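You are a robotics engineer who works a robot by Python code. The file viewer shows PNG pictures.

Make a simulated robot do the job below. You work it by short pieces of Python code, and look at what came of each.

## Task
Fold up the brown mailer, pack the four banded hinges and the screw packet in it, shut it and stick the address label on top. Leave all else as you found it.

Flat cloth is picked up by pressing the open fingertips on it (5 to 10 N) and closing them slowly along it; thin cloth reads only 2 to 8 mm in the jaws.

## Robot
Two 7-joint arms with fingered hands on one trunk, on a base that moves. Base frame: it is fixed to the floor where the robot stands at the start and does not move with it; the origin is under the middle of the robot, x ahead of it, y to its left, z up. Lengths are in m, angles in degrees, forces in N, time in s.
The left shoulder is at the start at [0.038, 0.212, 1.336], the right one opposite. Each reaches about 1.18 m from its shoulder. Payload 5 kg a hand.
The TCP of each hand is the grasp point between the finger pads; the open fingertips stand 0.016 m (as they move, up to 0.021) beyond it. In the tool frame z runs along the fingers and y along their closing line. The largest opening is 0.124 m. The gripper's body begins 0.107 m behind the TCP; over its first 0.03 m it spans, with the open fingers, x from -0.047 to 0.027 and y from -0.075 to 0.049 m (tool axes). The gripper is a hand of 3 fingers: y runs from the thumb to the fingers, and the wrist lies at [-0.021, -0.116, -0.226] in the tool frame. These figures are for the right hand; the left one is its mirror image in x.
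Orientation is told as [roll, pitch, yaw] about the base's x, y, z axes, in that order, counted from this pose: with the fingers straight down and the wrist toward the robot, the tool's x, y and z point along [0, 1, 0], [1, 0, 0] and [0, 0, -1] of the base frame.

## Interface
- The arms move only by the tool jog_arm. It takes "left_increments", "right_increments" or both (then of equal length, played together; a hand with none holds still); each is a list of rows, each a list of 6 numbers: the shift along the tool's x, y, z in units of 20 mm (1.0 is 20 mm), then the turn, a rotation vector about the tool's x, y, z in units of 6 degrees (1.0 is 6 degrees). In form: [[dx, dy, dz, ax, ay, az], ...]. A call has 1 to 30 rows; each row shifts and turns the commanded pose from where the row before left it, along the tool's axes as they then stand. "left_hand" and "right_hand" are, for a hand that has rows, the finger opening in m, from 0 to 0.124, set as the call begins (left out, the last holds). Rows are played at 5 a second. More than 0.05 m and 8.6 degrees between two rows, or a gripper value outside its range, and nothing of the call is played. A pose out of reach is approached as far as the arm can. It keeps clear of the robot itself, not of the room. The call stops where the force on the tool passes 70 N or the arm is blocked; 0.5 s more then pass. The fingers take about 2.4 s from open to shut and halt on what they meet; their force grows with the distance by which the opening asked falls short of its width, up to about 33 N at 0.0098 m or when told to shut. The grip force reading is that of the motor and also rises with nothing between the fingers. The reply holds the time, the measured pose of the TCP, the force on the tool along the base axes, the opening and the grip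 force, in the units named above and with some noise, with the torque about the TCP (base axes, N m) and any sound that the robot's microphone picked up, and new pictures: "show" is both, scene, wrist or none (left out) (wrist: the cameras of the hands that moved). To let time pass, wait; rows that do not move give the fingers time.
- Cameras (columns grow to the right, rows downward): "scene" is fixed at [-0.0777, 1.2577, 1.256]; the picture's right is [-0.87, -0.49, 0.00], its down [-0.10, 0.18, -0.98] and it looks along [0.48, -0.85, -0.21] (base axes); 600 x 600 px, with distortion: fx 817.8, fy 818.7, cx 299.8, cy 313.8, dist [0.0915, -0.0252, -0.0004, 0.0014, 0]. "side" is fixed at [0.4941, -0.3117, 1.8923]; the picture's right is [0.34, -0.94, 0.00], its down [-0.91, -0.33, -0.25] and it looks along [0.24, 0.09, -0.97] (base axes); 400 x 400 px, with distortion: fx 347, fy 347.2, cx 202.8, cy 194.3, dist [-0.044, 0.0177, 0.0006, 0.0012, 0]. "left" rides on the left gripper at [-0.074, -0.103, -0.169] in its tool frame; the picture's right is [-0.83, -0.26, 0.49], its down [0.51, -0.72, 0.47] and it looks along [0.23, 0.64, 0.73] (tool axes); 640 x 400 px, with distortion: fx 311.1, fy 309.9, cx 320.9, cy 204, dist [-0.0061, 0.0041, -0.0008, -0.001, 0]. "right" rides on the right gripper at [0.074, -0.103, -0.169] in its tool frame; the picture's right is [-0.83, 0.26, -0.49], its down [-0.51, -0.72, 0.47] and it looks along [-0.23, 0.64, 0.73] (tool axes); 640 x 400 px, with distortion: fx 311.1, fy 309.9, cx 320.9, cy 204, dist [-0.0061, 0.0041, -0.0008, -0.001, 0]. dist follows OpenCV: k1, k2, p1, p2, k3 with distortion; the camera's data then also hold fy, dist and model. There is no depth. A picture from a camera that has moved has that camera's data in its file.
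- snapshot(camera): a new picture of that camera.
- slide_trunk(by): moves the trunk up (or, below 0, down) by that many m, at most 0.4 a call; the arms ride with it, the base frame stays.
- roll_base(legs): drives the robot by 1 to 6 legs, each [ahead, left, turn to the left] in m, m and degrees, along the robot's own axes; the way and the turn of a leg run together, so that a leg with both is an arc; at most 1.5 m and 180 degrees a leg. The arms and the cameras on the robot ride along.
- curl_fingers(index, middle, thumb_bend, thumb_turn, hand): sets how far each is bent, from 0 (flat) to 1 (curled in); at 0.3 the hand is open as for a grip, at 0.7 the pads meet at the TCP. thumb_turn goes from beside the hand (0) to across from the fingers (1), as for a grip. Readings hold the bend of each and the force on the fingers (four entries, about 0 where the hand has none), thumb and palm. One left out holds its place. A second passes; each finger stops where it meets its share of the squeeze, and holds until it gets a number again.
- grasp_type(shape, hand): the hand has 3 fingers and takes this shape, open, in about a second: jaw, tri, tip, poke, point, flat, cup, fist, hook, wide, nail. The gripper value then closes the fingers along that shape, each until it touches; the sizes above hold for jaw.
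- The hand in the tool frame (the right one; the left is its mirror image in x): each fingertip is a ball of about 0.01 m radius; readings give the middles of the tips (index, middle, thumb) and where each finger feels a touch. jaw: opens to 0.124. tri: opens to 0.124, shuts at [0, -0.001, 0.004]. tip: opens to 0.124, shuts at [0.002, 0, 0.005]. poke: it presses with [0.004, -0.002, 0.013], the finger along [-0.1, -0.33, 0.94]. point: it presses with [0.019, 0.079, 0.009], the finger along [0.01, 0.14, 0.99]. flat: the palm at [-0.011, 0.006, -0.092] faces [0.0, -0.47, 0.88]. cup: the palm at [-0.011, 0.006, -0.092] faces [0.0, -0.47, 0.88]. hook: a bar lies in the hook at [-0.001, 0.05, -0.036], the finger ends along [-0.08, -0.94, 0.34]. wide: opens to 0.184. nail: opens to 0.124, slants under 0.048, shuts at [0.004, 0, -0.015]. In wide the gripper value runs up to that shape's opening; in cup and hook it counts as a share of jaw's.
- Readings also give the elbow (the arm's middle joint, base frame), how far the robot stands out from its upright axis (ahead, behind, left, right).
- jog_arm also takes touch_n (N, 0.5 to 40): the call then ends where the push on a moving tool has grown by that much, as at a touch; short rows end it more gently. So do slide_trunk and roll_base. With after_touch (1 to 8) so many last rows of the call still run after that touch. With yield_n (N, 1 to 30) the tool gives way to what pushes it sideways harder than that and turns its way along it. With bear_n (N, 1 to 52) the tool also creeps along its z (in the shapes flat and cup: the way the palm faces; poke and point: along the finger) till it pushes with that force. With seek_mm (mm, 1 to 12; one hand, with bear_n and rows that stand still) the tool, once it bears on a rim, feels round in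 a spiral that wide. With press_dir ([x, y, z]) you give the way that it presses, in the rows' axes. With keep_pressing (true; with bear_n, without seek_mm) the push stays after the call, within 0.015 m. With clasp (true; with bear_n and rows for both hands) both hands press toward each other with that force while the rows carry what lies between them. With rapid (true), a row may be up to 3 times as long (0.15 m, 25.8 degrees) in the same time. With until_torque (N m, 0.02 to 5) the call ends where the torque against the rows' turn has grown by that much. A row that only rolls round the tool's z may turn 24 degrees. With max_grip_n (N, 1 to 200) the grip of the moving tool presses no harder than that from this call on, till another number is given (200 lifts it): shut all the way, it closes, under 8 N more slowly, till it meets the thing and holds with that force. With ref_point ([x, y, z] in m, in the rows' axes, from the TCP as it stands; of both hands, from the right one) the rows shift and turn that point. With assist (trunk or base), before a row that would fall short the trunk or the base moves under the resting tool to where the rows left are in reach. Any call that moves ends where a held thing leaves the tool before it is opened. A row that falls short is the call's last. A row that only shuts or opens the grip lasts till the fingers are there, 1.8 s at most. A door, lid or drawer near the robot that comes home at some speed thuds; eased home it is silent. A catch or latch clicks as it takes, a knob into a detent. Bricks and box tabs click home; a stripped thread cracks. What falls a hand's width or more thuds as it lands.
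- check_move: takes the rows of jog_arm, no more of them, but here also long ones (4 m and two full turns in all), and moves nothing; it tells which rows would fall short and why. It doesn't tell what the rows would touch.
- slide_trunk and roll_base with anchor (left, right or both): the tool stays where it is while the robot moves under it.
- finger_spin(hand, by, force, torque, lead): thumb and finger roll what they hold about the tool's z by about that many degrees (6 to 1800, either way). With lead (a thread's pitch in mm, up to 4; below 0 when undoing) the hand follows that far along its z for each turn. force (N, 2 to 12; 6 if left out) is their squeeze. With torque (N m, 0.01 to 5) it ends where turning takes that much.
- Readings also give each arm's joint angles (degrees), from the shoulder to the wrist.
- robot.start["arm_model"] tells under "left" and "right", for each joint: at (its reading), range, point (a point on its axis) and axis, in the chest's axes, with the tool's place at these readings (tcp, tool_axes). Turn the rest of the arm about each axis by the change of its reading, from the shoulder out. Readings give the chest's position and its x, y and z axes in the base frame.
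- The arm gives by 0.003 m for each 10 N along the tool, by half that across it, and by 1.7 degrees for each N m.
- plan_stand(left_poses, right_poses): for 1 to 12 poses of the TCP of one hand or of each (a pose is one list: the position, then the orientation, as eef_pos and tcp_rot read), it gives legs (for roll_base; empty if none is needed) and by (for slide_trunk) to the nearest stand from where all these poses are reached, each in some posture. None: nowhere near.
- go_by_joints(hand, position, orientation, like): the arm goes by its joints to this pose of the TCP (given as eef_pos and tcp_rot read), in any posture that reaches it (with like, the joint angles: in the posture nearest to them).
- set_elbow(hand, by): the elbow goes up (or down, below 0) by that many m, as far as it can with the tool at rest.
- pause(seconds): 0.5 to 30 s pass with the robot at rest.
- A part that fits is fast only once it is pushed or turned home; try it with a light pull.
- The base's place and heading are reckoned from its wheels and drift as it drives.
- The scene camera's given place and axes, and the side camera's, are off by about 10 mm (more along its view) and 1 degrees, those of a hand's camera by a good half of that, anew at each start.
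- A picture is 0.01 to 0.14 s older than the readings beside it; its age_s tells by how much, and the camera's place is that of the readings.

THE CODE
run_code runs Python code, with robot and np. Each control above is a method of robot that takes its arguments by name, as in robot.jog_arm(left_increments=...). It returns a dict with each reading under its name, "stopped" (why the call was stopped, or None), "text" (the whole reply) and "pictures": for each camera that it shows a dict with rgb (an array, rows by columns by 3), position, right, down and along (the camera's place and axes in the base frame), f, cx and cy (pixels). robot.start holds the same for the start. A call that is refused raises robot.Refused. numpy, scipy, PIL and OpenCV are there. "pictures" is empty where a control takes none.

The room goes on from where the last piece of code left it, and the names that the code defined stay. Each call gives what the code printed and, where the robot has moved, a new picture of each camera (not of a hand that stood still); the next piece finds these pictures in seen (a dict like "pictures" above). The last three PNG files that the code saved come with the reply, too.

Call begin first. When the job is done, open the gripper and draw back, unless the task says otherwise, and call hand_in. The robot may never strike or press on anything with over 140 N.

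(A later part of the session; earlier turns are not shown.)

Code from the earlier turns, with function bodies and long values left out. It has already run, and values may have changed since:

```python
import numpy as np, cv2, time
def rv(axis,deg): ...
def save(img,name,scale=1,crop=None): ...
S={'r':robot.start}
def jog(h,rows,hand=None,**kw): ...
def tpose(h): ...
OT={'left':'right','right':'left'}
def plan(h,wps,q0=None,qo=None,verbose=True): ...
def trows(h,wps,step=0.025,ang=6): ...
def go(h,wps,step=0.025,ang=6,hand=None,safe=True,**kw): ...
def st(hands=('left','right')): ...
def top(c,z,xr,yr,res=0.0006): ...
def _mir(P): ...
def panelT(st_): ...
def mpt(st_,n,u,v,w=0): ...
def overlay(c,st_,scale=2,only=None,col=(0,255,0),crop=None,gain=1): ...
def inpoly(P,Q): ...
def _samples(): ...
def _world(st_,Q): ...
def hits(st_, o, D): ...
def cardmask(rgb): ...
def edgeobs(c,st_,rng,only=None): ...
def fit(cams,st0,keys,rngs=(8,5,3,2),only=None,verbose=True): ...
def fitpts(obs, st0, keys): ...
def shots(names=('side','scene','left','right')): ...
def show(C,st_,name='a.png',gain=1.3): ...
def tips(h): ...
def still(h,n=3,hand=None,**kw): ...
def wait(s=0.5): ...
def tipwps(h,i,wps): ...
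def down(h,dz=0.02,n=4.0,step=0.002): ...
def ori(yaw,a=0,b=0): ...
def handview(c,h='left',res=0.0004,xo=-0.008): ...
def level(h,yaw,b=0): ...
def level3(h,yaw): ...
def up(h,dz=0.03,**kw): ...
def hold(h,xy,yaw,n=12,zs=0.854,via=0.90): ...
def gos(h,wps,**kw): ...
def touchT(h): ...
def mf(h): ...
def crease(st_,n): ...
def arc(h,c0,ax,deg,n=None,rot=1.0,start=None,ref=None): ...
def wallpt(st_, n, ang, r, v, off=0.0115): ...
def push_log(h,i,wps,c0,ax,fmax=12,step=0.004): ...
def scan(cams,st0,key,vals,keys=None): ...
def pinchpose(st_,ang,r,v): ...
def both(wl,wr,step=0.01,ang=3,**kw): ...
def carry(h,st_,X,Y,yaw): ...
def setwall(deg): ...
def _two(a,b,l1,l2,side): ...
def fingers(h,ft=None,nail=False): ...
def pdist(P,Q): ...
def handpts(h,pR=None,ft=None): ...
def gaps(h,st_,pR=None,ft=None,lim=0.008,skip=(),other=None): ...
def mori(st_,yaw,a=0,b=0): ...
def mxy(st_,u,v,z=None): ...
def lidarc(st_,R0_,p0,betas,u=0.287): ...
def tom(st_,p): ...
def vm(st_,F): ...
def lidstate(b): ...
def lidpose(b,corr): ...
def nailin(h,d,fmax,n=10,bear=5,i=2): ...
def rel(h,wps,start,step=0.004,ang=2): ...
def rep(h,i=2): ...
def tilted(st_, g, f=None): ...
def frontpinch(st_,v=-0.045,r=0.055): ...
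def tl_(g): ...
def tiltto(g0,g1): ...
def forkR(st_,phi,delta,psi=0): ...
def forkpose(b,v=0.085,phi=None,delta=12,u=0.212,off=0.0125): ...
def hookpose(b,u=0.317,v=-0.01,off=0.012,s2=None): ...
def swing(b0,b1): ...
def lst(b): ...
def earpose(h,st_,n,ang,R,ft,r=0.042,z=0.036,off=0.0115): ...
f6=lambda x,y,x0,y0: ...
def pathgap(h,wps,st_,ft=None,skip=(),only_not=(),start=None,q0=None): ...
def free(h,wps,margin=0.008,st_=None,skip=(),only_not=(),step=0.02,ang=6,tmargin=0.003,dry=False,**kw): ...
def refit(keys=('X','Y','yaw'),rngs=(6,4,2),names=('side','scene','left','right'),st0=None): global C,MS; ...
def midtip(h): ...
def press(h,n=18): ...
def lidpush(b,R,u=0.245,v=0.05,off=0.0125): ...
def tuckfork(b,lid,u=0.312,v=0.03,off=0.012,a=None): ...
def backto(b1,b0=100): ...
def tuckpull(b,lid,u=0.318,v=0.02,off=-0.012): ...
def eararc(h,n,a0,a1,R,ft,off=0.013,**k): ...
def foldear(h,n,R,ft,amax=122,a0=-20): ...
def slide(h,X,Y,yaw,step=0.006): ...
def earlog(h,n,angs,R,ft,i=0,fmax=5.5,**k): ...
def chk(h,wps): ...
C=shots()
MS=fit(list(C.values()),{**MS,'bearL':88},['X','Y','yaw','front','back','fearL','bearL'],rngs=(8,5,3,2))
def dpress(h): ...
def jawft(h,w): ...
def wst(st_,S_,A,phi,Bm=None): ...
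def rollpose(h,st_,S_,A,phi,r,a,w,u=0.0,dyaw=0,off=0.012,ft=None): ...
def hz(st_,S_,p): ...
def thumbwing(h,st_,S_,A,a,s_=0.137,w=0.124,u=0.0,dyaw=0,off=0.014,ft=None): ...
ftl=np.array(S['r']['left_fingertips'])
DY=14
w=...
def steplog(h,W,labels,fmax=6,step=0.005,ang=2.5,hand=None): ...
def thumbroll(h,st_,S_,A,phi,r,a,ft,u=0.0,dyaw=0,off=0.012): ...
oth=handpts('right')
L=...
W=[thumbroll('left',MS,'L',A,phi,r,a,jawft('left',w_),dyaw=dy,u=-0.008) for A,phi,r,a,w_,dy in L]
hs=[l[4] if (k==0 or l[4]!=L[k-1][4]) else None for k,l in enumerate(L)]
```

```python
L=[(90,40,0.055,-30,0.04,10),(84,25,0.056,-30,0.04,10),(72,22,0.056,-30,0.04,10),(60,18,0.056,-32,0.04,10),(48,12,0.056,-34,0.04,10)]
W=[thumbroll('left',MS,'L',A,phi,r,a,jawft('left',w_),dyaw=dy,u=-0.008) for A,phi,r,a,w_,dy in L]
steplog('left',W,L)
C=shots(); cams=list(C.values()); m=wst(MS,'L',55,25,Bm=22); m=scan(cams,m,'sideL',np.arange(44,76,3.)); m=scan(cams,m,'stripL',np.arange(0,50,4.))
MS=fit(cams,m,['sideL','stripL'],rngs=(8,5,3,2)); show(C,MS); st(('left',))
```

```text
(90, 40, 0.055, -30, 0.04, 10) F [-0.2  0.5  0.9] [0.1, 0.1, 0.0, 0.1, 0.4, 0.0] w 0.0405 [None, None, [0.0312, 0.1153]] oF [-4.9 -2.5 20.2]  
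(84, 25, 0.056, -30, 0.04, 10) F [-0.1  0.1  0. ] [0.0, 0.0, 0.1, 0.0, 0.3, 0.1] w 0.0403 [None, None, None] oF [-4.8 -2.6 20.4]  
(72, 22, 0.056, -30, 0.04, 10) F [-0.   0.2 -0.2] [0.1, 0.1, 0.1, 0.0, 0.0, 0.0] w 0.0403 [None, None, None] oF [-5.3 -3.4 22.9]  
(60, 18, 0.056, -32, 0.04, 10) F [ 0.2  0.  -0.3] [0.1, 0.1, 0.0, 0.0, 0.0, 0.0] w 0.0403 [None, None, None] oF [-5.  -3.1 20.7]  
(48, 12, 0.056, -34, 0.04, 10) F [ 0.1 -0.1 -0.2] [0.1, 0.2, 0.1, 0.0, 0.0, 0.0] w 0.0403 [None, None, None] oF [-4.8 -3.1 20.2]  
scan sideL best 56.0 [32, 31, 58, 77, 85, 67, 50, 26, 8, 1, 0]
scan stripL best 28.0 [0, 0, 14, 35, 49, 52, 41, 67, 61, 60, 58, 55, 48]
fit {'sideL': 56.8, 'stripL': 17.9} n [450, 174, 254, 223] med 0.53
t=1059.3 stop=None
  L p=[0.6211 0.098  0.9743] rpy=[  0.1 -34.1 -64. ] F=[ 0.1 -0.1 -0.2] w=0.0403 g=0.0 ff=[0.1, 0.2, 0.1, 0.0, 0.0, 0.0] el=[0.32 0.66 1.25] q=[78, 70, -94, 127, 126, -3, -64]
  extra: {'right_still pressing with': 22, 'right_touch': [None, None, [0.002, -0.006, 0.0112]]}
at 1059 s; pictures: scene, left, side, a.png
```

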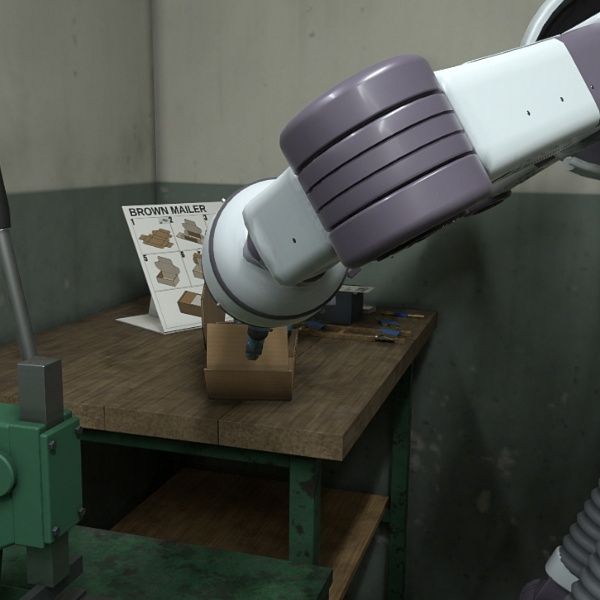

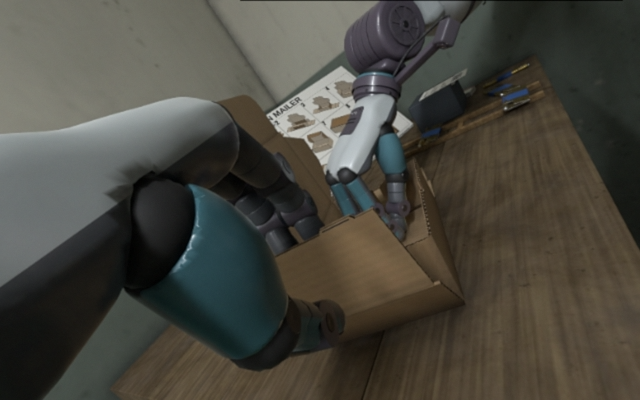

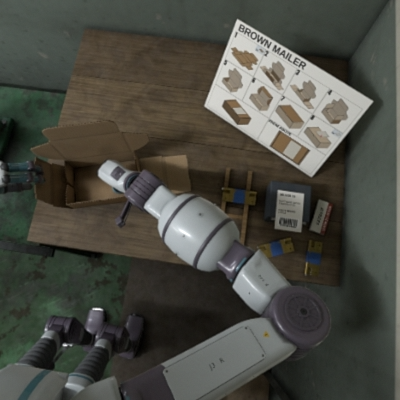

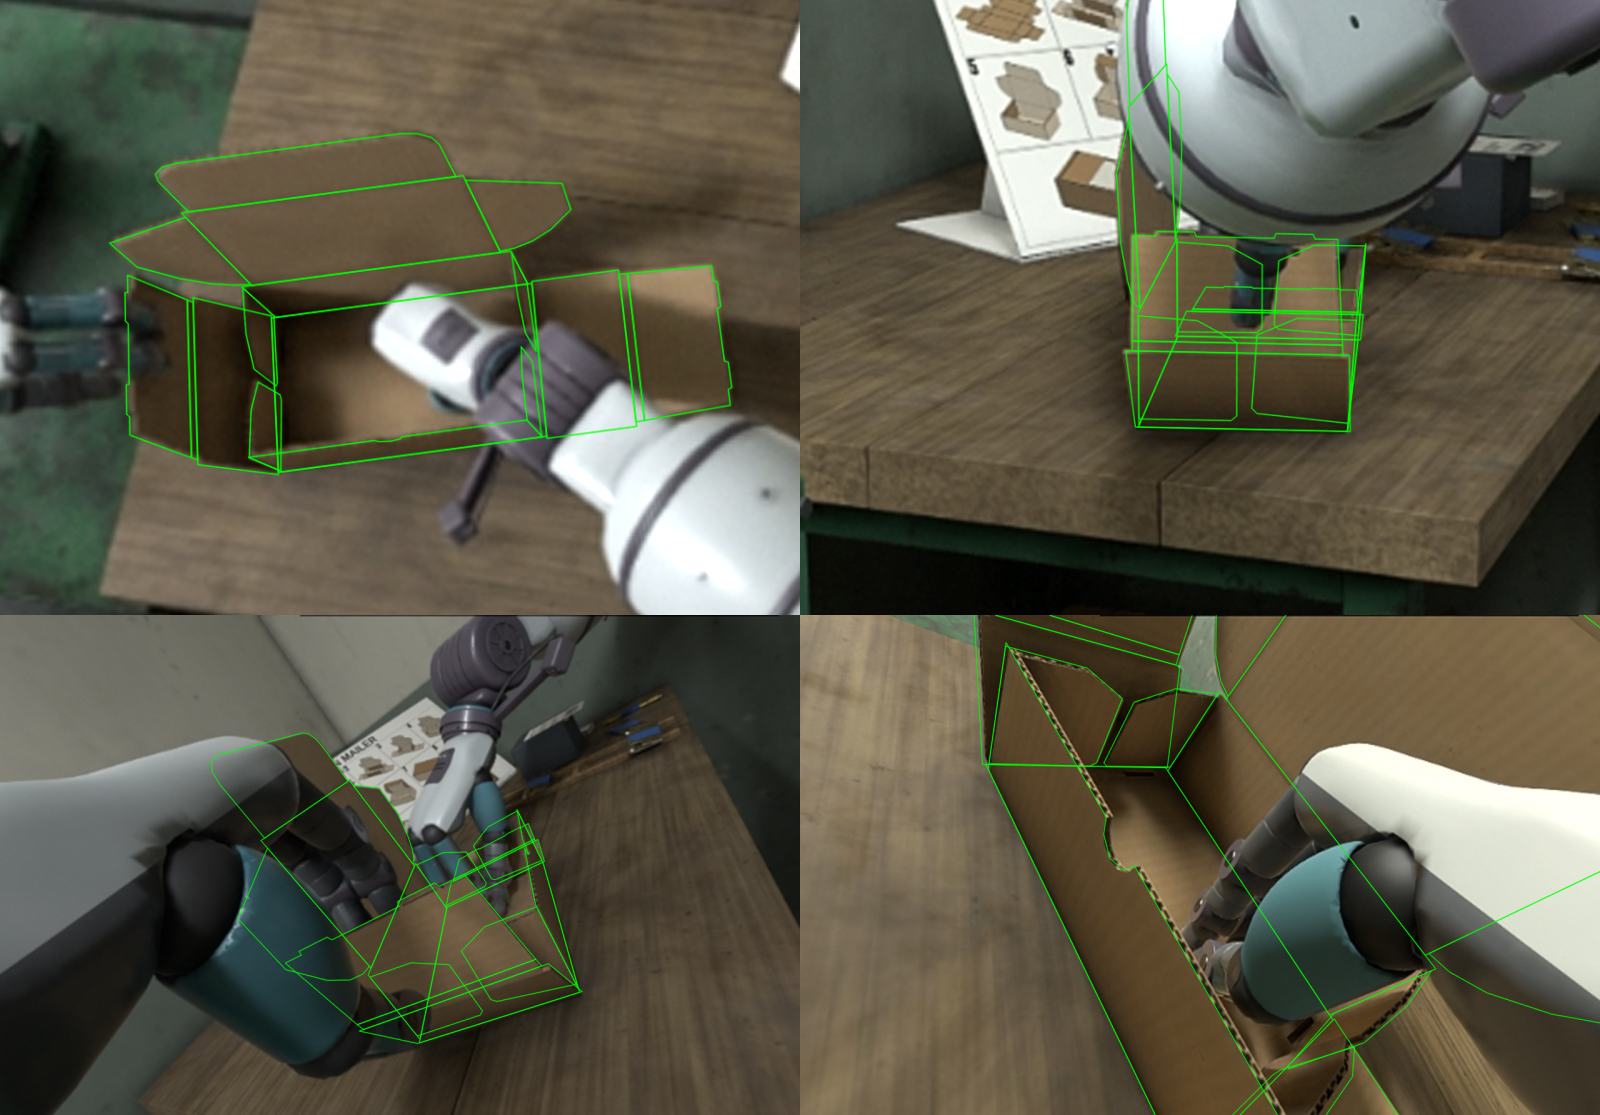

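```python
src='''
def wst(st_,S_,A,phi,Bm=None):
    Bv=min(phi-min(10,phi*0.3),90) if Bm is None else Bm
    return {**st_,'side'+S_:A,'strip'+S_:Bv,'inner'+S_:phi-Bv}
def twopose(h,st_,S_,phi,r,zt,u=0.0,offf=0.012,offt=0.0115,A=90):
    s=1 if S_=='L' else -1; s2=wst(st_,S_,A,phi)
    pf=mpt(s2,'inner'+S_,u,s*(0.188+r),-offf); pt=mpt(s2,'side'+S_,u,s*(0.1085+zt-0.002),-offt)
    d=pf-pt; Lh=np.linalg.norm(d[:2]); w=max(np.linalg.norm(d)-0.0205,0); ft=jawft(h,w); e=(ft[0]+ft[1])/2-ft[2]
    a=-np.degrees(np.arctan2(d[2],Lh))-np.degrees(np.arctan2(e[2],e[1])); R=mori(st_,-90*s,a)
    return (pt-R@ft[2],R),round(float(w),4),round(float(a),1)
'''
exec(src); open('/workdir/lib9.py','a').write(src)
p,R=tpose('left'); vm_=rv([0,0,1],MS['yaw'])@[0,1,0]
go('left',[(p+[0,0,0.04],R)],step=0.01); still('left',3,0.05)
refit(('sideL','stripL'),(6,4,3,2))
A0=MS['sideL']; ph0=MS['stripL']+MS['innerL']
w0=rollpose('left',MS,'L',A0,ph0,0.057,-45,0.05,u=-0.003,dyaw=8,off=0.024)
wps=[(w0[0]+[0,0,0.045]+vm_*0.012,w0[1]),w0]
free('left',wps,dry=True); free('left',wps,margin=0.004)
L=[(A0+3,ph0,0.057,-45,8),(74,22,0.052,-43,6),(86,24,0.045,-42,3),(90,45,0.039,-39,0),(90,68,0.039,-35,0)]
W=[rollpose('left',MS,'L',A,phi,r,a,0.05,u=-0.002,dyaw=dy) for A,phi,r,a,dy in L]
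L2=[(88,0.04,0.056),(108,0.042,0.051),(128,0.043,0.045),(148,0.044,0.038),(164,0.044,0.033),(178,0.044,0.03)]
W2=[twopose('left',MS,'L',*l) for l in L2]; print([w_[1:] for w_ in W2])
plan('left',W+[w_[0] for w_ in W2])
for l,w_ in zip(L2,W2): print(l,gaps('left',wst(MS,'L',90,l[0]),w_[0],jawft('left',w_[1]),lim=0.006,other=oth))
steplog('left',W,L)
refit(('sideL','stripL'),(10,6,3,2),st0=wst(MS,'L',89,68)); show(C,MS); st(('left',))
```

```text
fit {'sideL': 57.5, 'stripL': 19.3} n [473, 199, 282, 221] med 0.56
gaps card (0.0118, 'idxtip', 'innerL', 1) hand (0.1564, 'idxtip', 'palm', 0) room (0.0611, 'thbtip', 'table', 1)
plan left: err 0.0000 room 0.093 ('wrist', 'press') other 0.257 ('palm', 'palm') jmarg 7(j5) q=[30, 67, -45, 121, 155, -19, -103] elbow=[0.21 0.65 1.14]
[(0.0463, -31.7), (0.0454, -21.2), (0.0406, -13.7), (0.0318, -8.3), (0.0217, -6.1), (0.0115, -5.3)]
plan left: err 0.0001 room 0.072 ('fore', 'press') other 0.075 ('palm', 'palm') jmarg 22(j5) q=[90, 49, -103, 116, 72, -31, -4] elbow=[0.47 0.56 1.24]
(88, 0.04, 0.056) {'bearL': ('thbtip', 4), 'sideL': ('thbtip', -1), 'innerL': ('idxtip', 0)}
(108, 0.042, 0.051) {'bearL': ('thbtip', 4), 'sideL': ('thbtip', -1), 'innerL': ('idxtip', 0)}
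(128, 0.043, 0.045) {'bearL': ('thbtip', 4), 'sideL': ('thbtip', 0), 'innerL': ('midtip', 0)}
(148, 0.044, 0.038) {'bearL': ('thbtip', 4), 'sideL': ('thbtip', 0), 'innerL': ('idxtip', 0)}
(164, 0.044, 0.033) {'bearL': ('thbtip', 4), 'sideL': ('thbtip', -1), 'innerL': ('midtip', 0)}
(178, 0.044, 0.03) {'fearL': ('idxtip', 3), 'bearL': ('thbtip', 4), 'sideL': ('thbtip', -1), 'innerL': ('midtip', 0)}
(60.5419606237378, 22.305981786763667, 0.057, -45, 8) F [ 0.3 -0.3 -0.2] [0.1, 0.0, 0.1, 0.1, 0.0, 0.0] w 0.0482 [None, None, None] oF [-5.  -2.7 20.3]  
(74, 22, 0.052, -43, 6) F [-0.2  0.2  0. ] [0.0, 0.0, 0.1, 0.0, 0.0, 0.1] w 0.0481 [None, None, None] oF [-5.2 -2.9 20.5]  
(86, 24, 0.045, -42, 3) F [0.1 0.2 0.5] [0.3, 0.1, 0.1, 0.0, 0.0, 0.1] w 0.0495 [[0.0111, 0.1205], None, None] oF [-5.6 -3.4 21.5]  
(90, 45, 0.039, -39, 0) F [0.1 0.6 0.8] [0.8, 0.0, 0.0, 0.0, 0.0, 0.1] w 0.0506 [[0.0301, 0.1099], None, None] oF [-5.1 -2.6 20.2]  
(90, 68, 0.039, -35, 0) F [0.2 1.2 1.9] [0.1, 1.7, 0.0, 0.1, 0.0, 0.1] w 0.0492 [None, [0.0406, 0.0922], None] oF [-5.1 -3.6 21.6]  
fit {'sideL': 90.2, 'stripL': 58.2} n [364, 138, 167, 247] med 0.56
t=1073.8 stop=None
  L p=[0.6414 0.0287 0.9388] rpy=[  0.1 -34.9 -73.9] F=[-0.1  1.2  1.9] w=0.0492 g=0.0 ff=[0.1, 1.7, 0.0, 0.1, 0.0, 0.1] el=[0.35 0.6  1.14] q=[59, 57, -71, 118, 113, -18, -58]
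  extra: {'left_touch': [None, [0.0104, 0.0322, 0.0159], None], 'right_still pressing with': 22, 'right_touch': [None, None, [0.0019, -0.0063, 0.0113]]}
at 1074 s; pictures: scene, left, side, a.png
```

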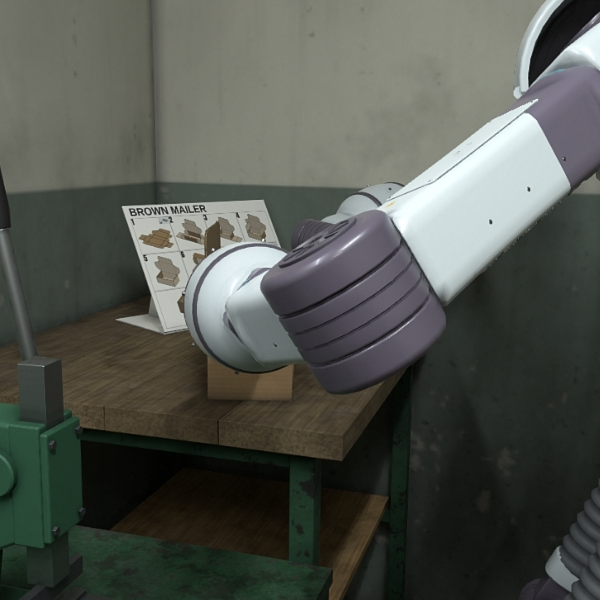

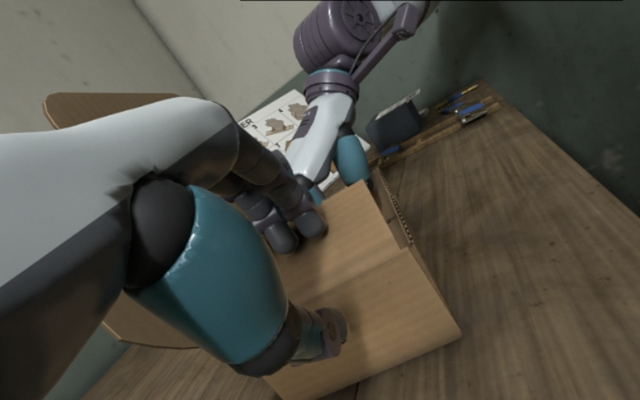

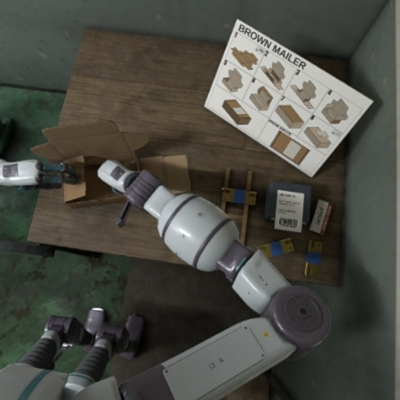

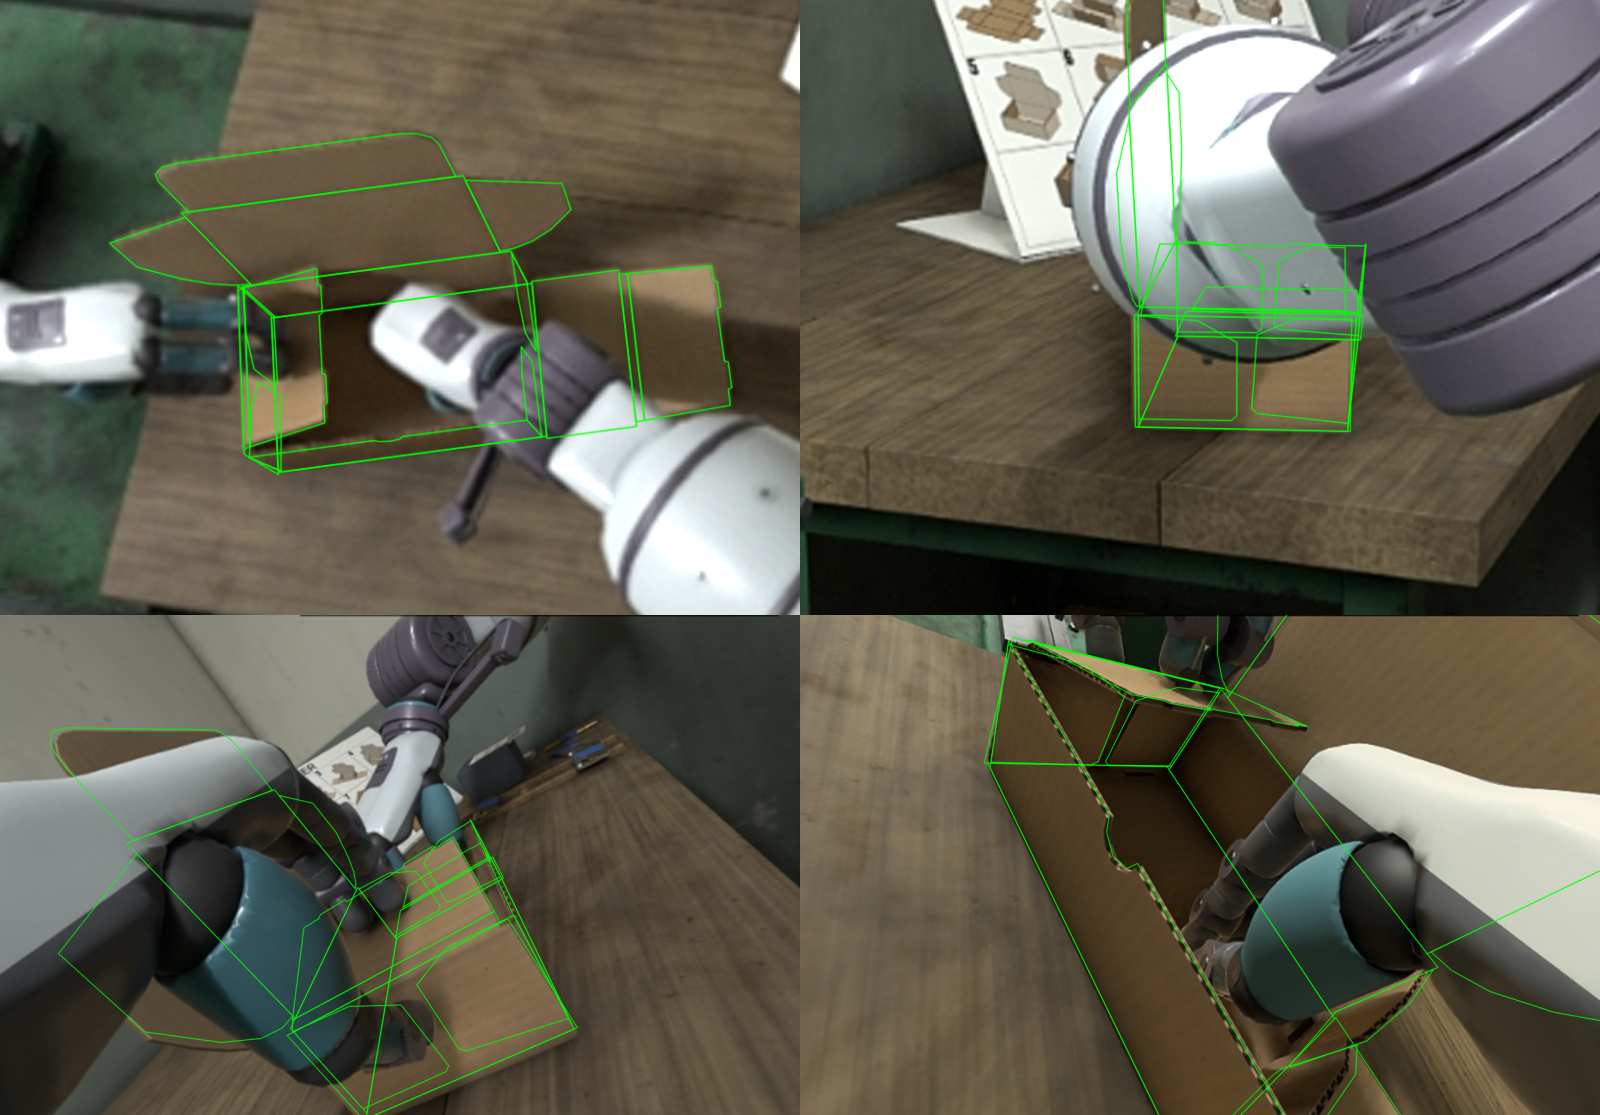

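```python
ok=steplog('left',[w_[0] for w_ in W2[:4]],L2[:4],hand=[0.046,None,0.0406,0.032],fmax=8,step=0.004)
refit(('sideL','stripL','innerL','front','back'),(10,6,3,2),st0=wst(MS,'L',89,148)); show(C,MS); st(('left',))
save(np.hstack([C['left']['rgb'],C['right']['rgb']]),'b.png',scale=1.25)
```

```text
(88, 0.04, 0.056) F [-0.3  1.4  1.6] [0.1, 1.5, 0.0, 0.1, 0.4, 0.0] w 0.0463 [None, [0.0477, 0.0803], [-0.0038, 0.0568]] oF [-5.1 -3.4 22.6]  
(108, 0.042, 0.051) F [-0.1  0.3  1.3] [0.0, 1.5, 0.0, 0.0, 1.1, 0.0] w 0.0456 [None, [0.054, 0.0593], [-0.0009, 0.0461]] oF [-5.1 -2.5 20.5]  
(128, 0.043, 0.045) F [0.4 2.5 3.3] [0.8, 0.7, 0.1, 0.0, 2.5, 0.0] w 0.0396 [[0.0409, 0.0499], [0.0481, 0.0477], [-0.0015, 0.0458]] oF [-5.1 -3.4 22.7]  
(148, 0.044, 0.038) F [-0.8  4.5  4.3] [1.9, 0.3, 0.0, 0.0, 5.4, 0.0] w 0.0299 [[0.0305, 0.0408], None, [-0.0017, 0.0393]] oF [-5.4 -3.5 21.8]  
fit {'sideL': 91.6, 'stripL': 111.2, 'innerL': 29.7, 'front': 87.5, 'back': 89.7} n [376, 279, 173, 198] med 0.59
t=1081.7 stop=None
  L p=[0.6499 0.0226 0.8986] rpy=[  0.2  -8.2 -74.2] F=[-2.   4.1  4.3] w=0.0299 g=3.5 ff=[1.9, 0.3, 0.0, 0.0, 5.4, 0.0] el=[0.45 0.56 1.19] q=[80, 50, -90, 117, 72, -35, -9]
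  extra: {'left_touch': [[-0.0092, 0.0162, 0.0082], None, [0.0005, -0.016, 0.0051]], 'right_still pressing with': 22, 'right_touch': [None, None, [0.0019, -0.0056, 0.0107]]}
at 1082 s; pictures: scene, left, side, a.png, b.png
```

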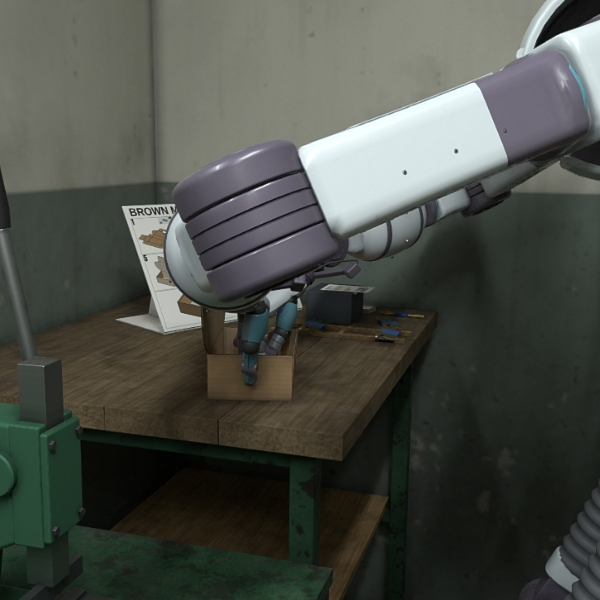

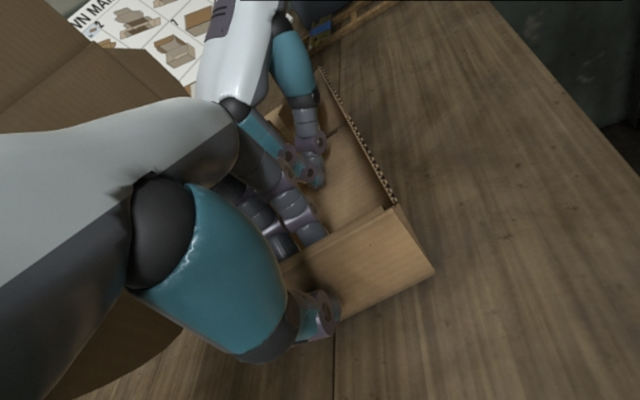

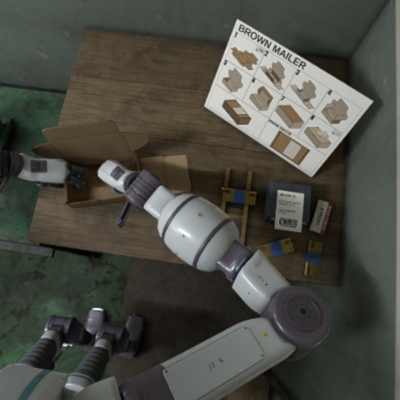

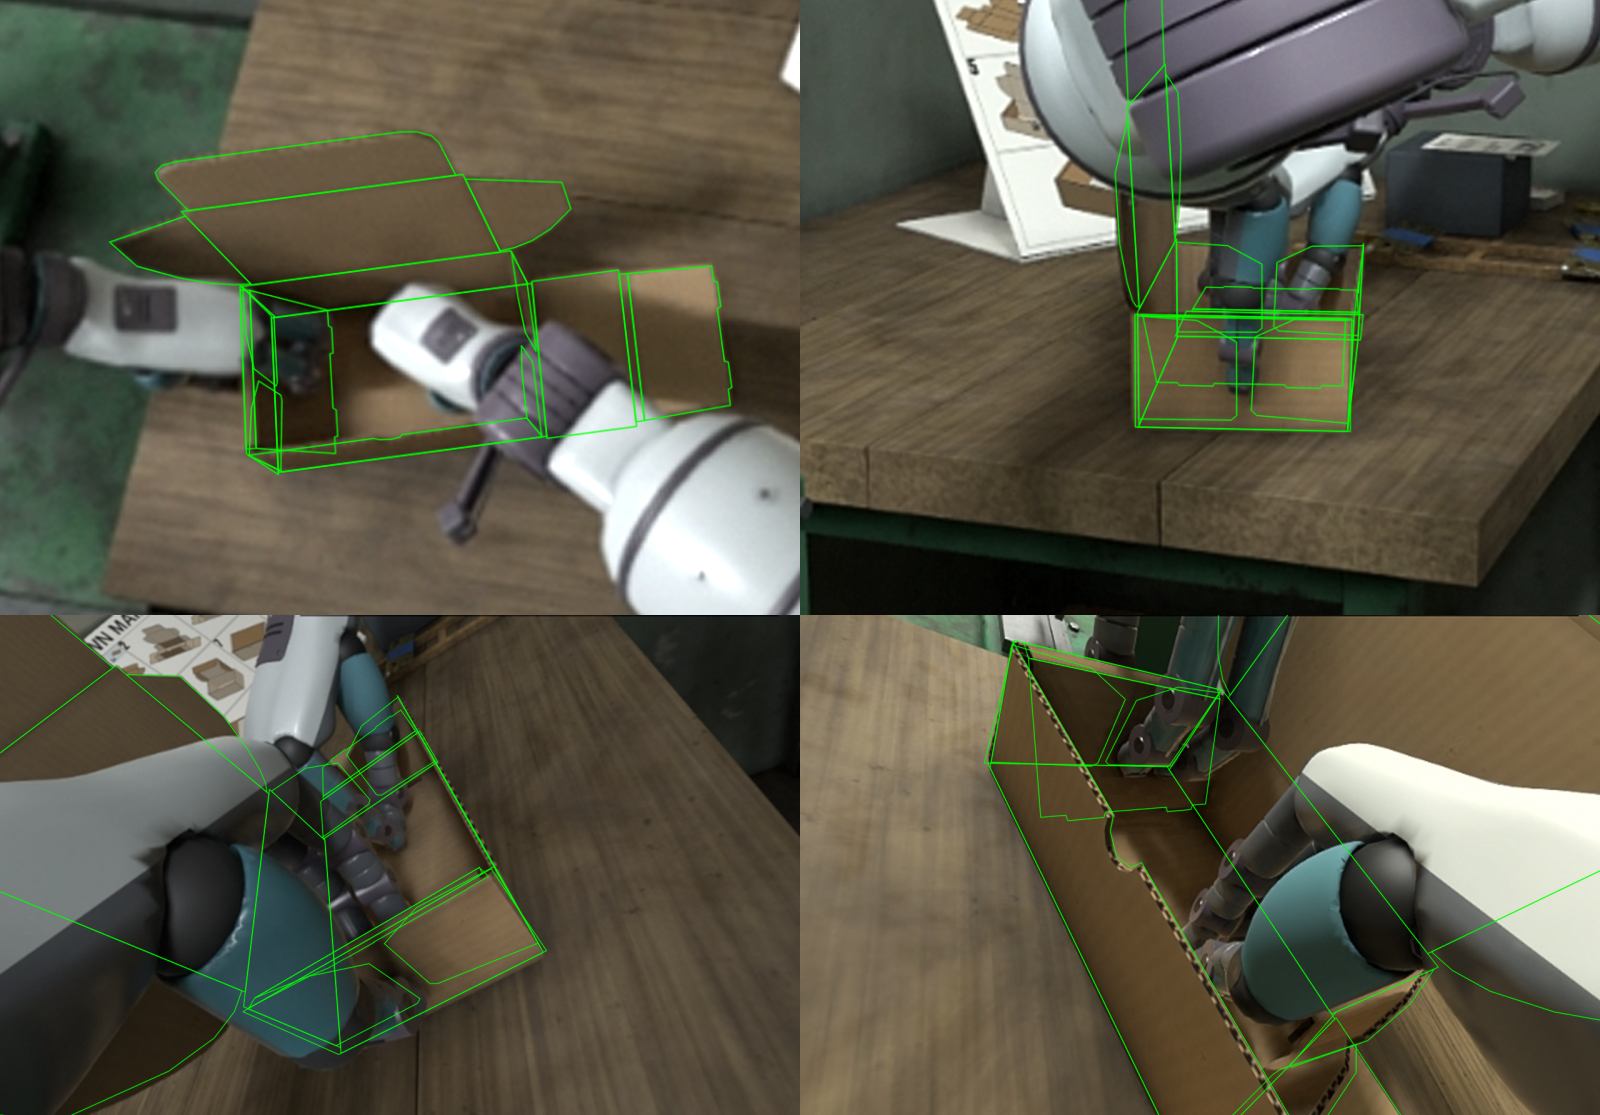

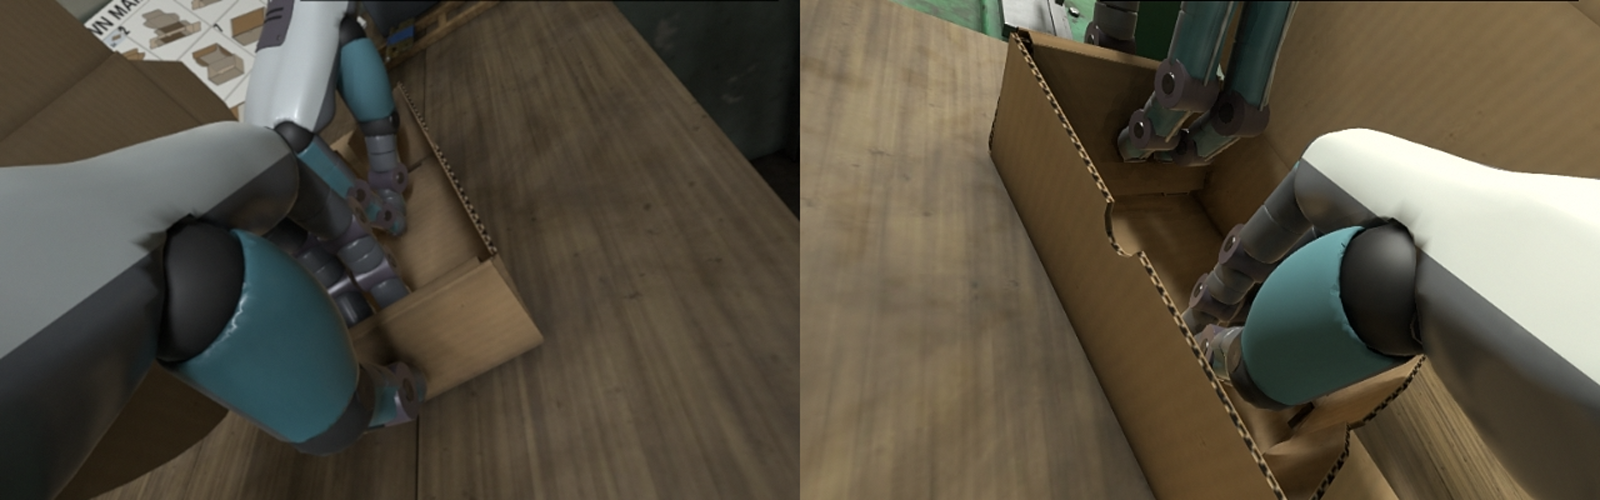

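```python
L3=[(160,0.044,0.034),(170,0.044,0.031),(179,0.044,0.029)]
W3=[twopose('left',MS,'L',*l,offt=0.013) for l in L3]; print([w_[1:] for w_ in W3])
ok=steplog('left',[w_[0] for w_ in W3],L3,hand=[w_[1] for w_ in W3],fmax=12,step=0.003)
print(S['last']['text'][:1500])
C=shots(); save(np.hstack([C['left']['rgb'],C['right']['rgb']]),'b.png',scale=1.25); st()
```

```text
[(0.0259, -6.5), (0.019, -6.2), (0.0123, -6.5)]
(160, 0.044, 0.034) F [1.1 5.3 6.8] [1.6, 0.0, 0.0, 0.1, 2.8, 0.0] w 0.0277 [[0.0244, 0.0338], None, [-0.002, 0.0334]] oF [-5.1 -3.5 22.3]  
(170, 0.044, 0.031) F [-0.2  1.8  6. ] [8.2, 2.2, 0.1, 0.1, 9.9, 0.1] w 0.0241 [[0.0188, 0.0336], [0.0192, 0.0339], [-0.003, 0.034]] oF [-4.4 -3.6 21.8]  
(179, 0.044, 0.029) F [ 0.7 -3.7 13.8] [21.1, 10.6, 0.0, 0.0, 25.5, 0.0] w 0.0214 [[0.0204, 0.0332], [0.0208, 0.0341], [-0.0019, 0.033]] oF [-4.  -2.7 22. ]  
halt
t: 1086.6
left_eef_pos: [0.6258, 0.1643, 0.8893]
left_tcp_rot: [0.0, -6.7, -61.9]
left_force: [3.5, -2.9, 14.9]
left_mean force: [2.34, -2.93, 13.76]
left_wrist_torque: [-0.17, -0.06, 0.06]
left_grip_width: 0.0214
left_grip_force: 30.5
left_shape: jaw
left_bend: [0.65, 0.65, 0.64, 1.0]
left_finger forces: [21.1, 10.6, 0.0, 0.0, 25.5, 0.0]
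left_fingertips: [[-0.0089, 0.0187, 0.0044], [0.0144, 0.0186, 0.0024], [-0.0004, -0.0169, 0.0022]]
left_touch: [[-0.0088, 0.013, 0.0057], [0.0151, 0.0134, 0.0048], [-0.0001, -0.0092, 0.0032]]
left_joint angles: [80.2, 50.0, -90.0, 116.7, 72.1, -36.6, -8.6]
left_elbow: [0.3118, 0.6418, 1.1912]
right_eef_pos: [0.685, 0.0345, 0.8676]
right_tcp_rot: [-0.3, -7.8, 68.6]
right_force: [-1.9, -5.8, 22.8]
right_mean force: [-2.26, -4.32, 22.05]
right_still pressing with: 22
right_wrist_torque: [-0.25, 0.14, 0.01]
right_grip_width: 0.0001
right_grip_force: 9.6
right_shape: jaw
right_bend: [0.7, 0.71, 0.71, 1.0]
right_finger forces: [0.0, 0.0, 0.1, 0.0, 34.2, 0.1]
right_fingertips: [[0.0086, 0.0055, 0.0049], [-0.0148, 0.005, 0.0042], [-0.0022, -0.006, 0.0019]]
right_touch: [-, -, [0.0019, -0.0058, 0.011]]
right_joint angles: [69.4, 58.9, -80.3, 117.2, 59.0, -34.5, 5.2]
right_elbow: [0.4879, -0.5024, 1.1753]
left joints allow a turn about the tool's z of: [190.0, -110.0]
trunk travel left (down, up): [-0.521, 0.043]
robot x, y, heading: [0.1016, 0.0292, 12.4]
stands out: [0.625, 0.26, 0.631, 0.687]
chest position: [0.1149, 0.0321, 1.3413]
chest axes: [[0
t=1086.6 stop=None
  L p=[0.6464 0.0283 0.8893] rpy=[ -0.   -6.7 -74.1] F=[ 1.7 -3.4 13.8] w=0.0214 g=30.5 ff=[21.1, 10.6, 0.0, 0.0, 25.5, 0.0] el=[0.44 0.56 1.19] q=[80, 50, -90, 117, 72, -37, -9]
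  R p=[ 0.6768 -0.111   0.8676] rpy=[-0.3 -7.8 56.4] F=[-3.1 -3.7 22. ] w=0.0001 g=9.6 ff=[0.0, 0.0, 0.1, 0.0, 34.2, 0.1] el=[ 0.37 -0.59  1.18] q=[69, 59, -80, 117, 59, -34, 5]
  extra: {'left_touch': [[-0.0088, 0.013, 0.0057], [0.0151, 0.0134, 0.0048], [-0.0001, -0.0092, 0.0032]], 'right_still pressing with': 22, 'right_touch': [None, None, [0.0019, -0.0058, 0.011]]}
at 1087 s; pictures: scene, left, side, b.png
```

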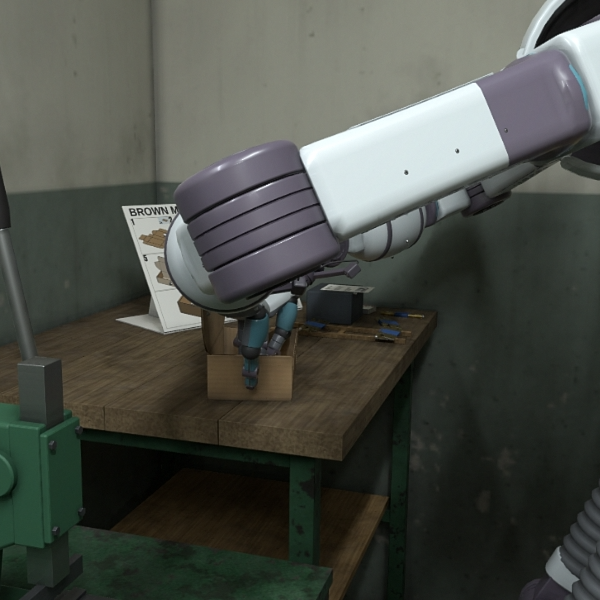

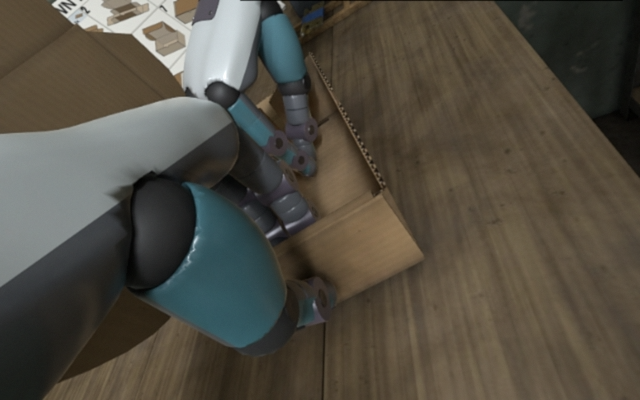

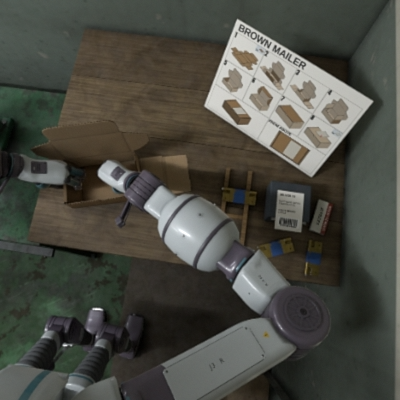

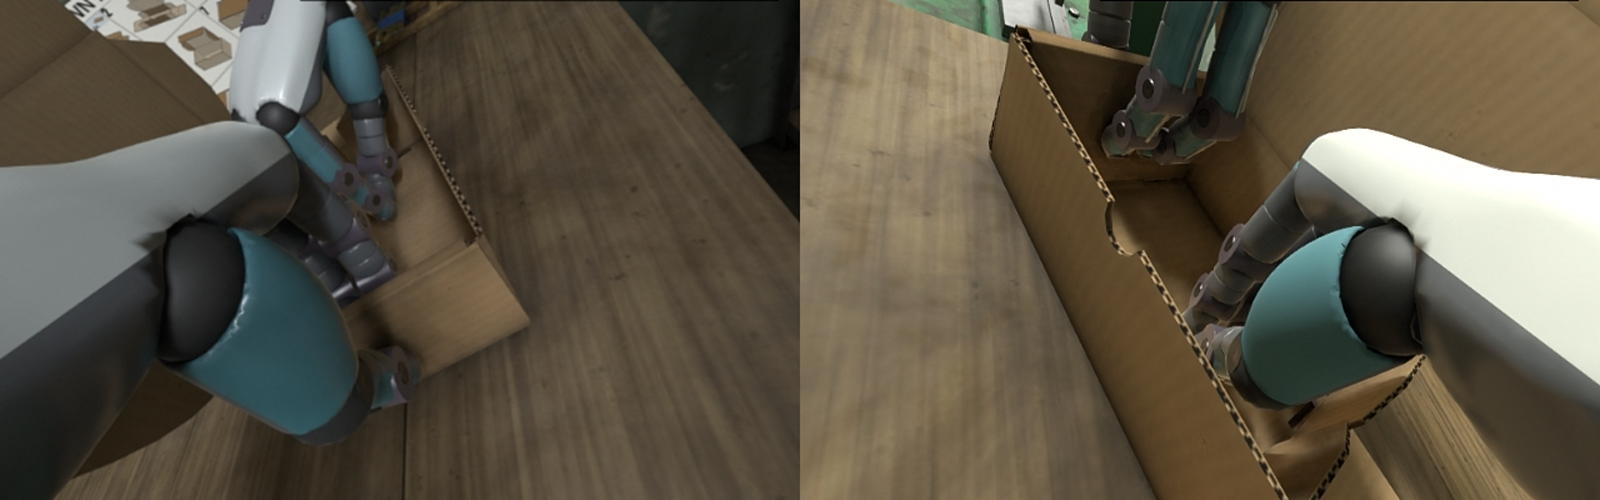

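```python
def gam(im,g=0.6,k=1.0): return np.clip(255*(im/255.*k)**g,0,255).astype(np.uint8)
c=C['right']; save(gam(c['rgb'],0.6,1.3),'a.png',scale=6,crop=(130,5,370,185))
c=C['left']; save(gam(c['rgb'],0.7,1.3),'b.png',scale=6,crop=(250,130,450,330))
m=wst(MS,'L',90,163,Bm=115)
im=overlay({**C['right'],'rgb':gam(C['right']['rgb'],0.6,1.3)},m,6,only=['innerL','stripL','sideL','floor'],crop=(130,5,370,185)); save(im,'c.png')
```

```text
at 1087 s; pictures: a.png, b.png, c.png
```

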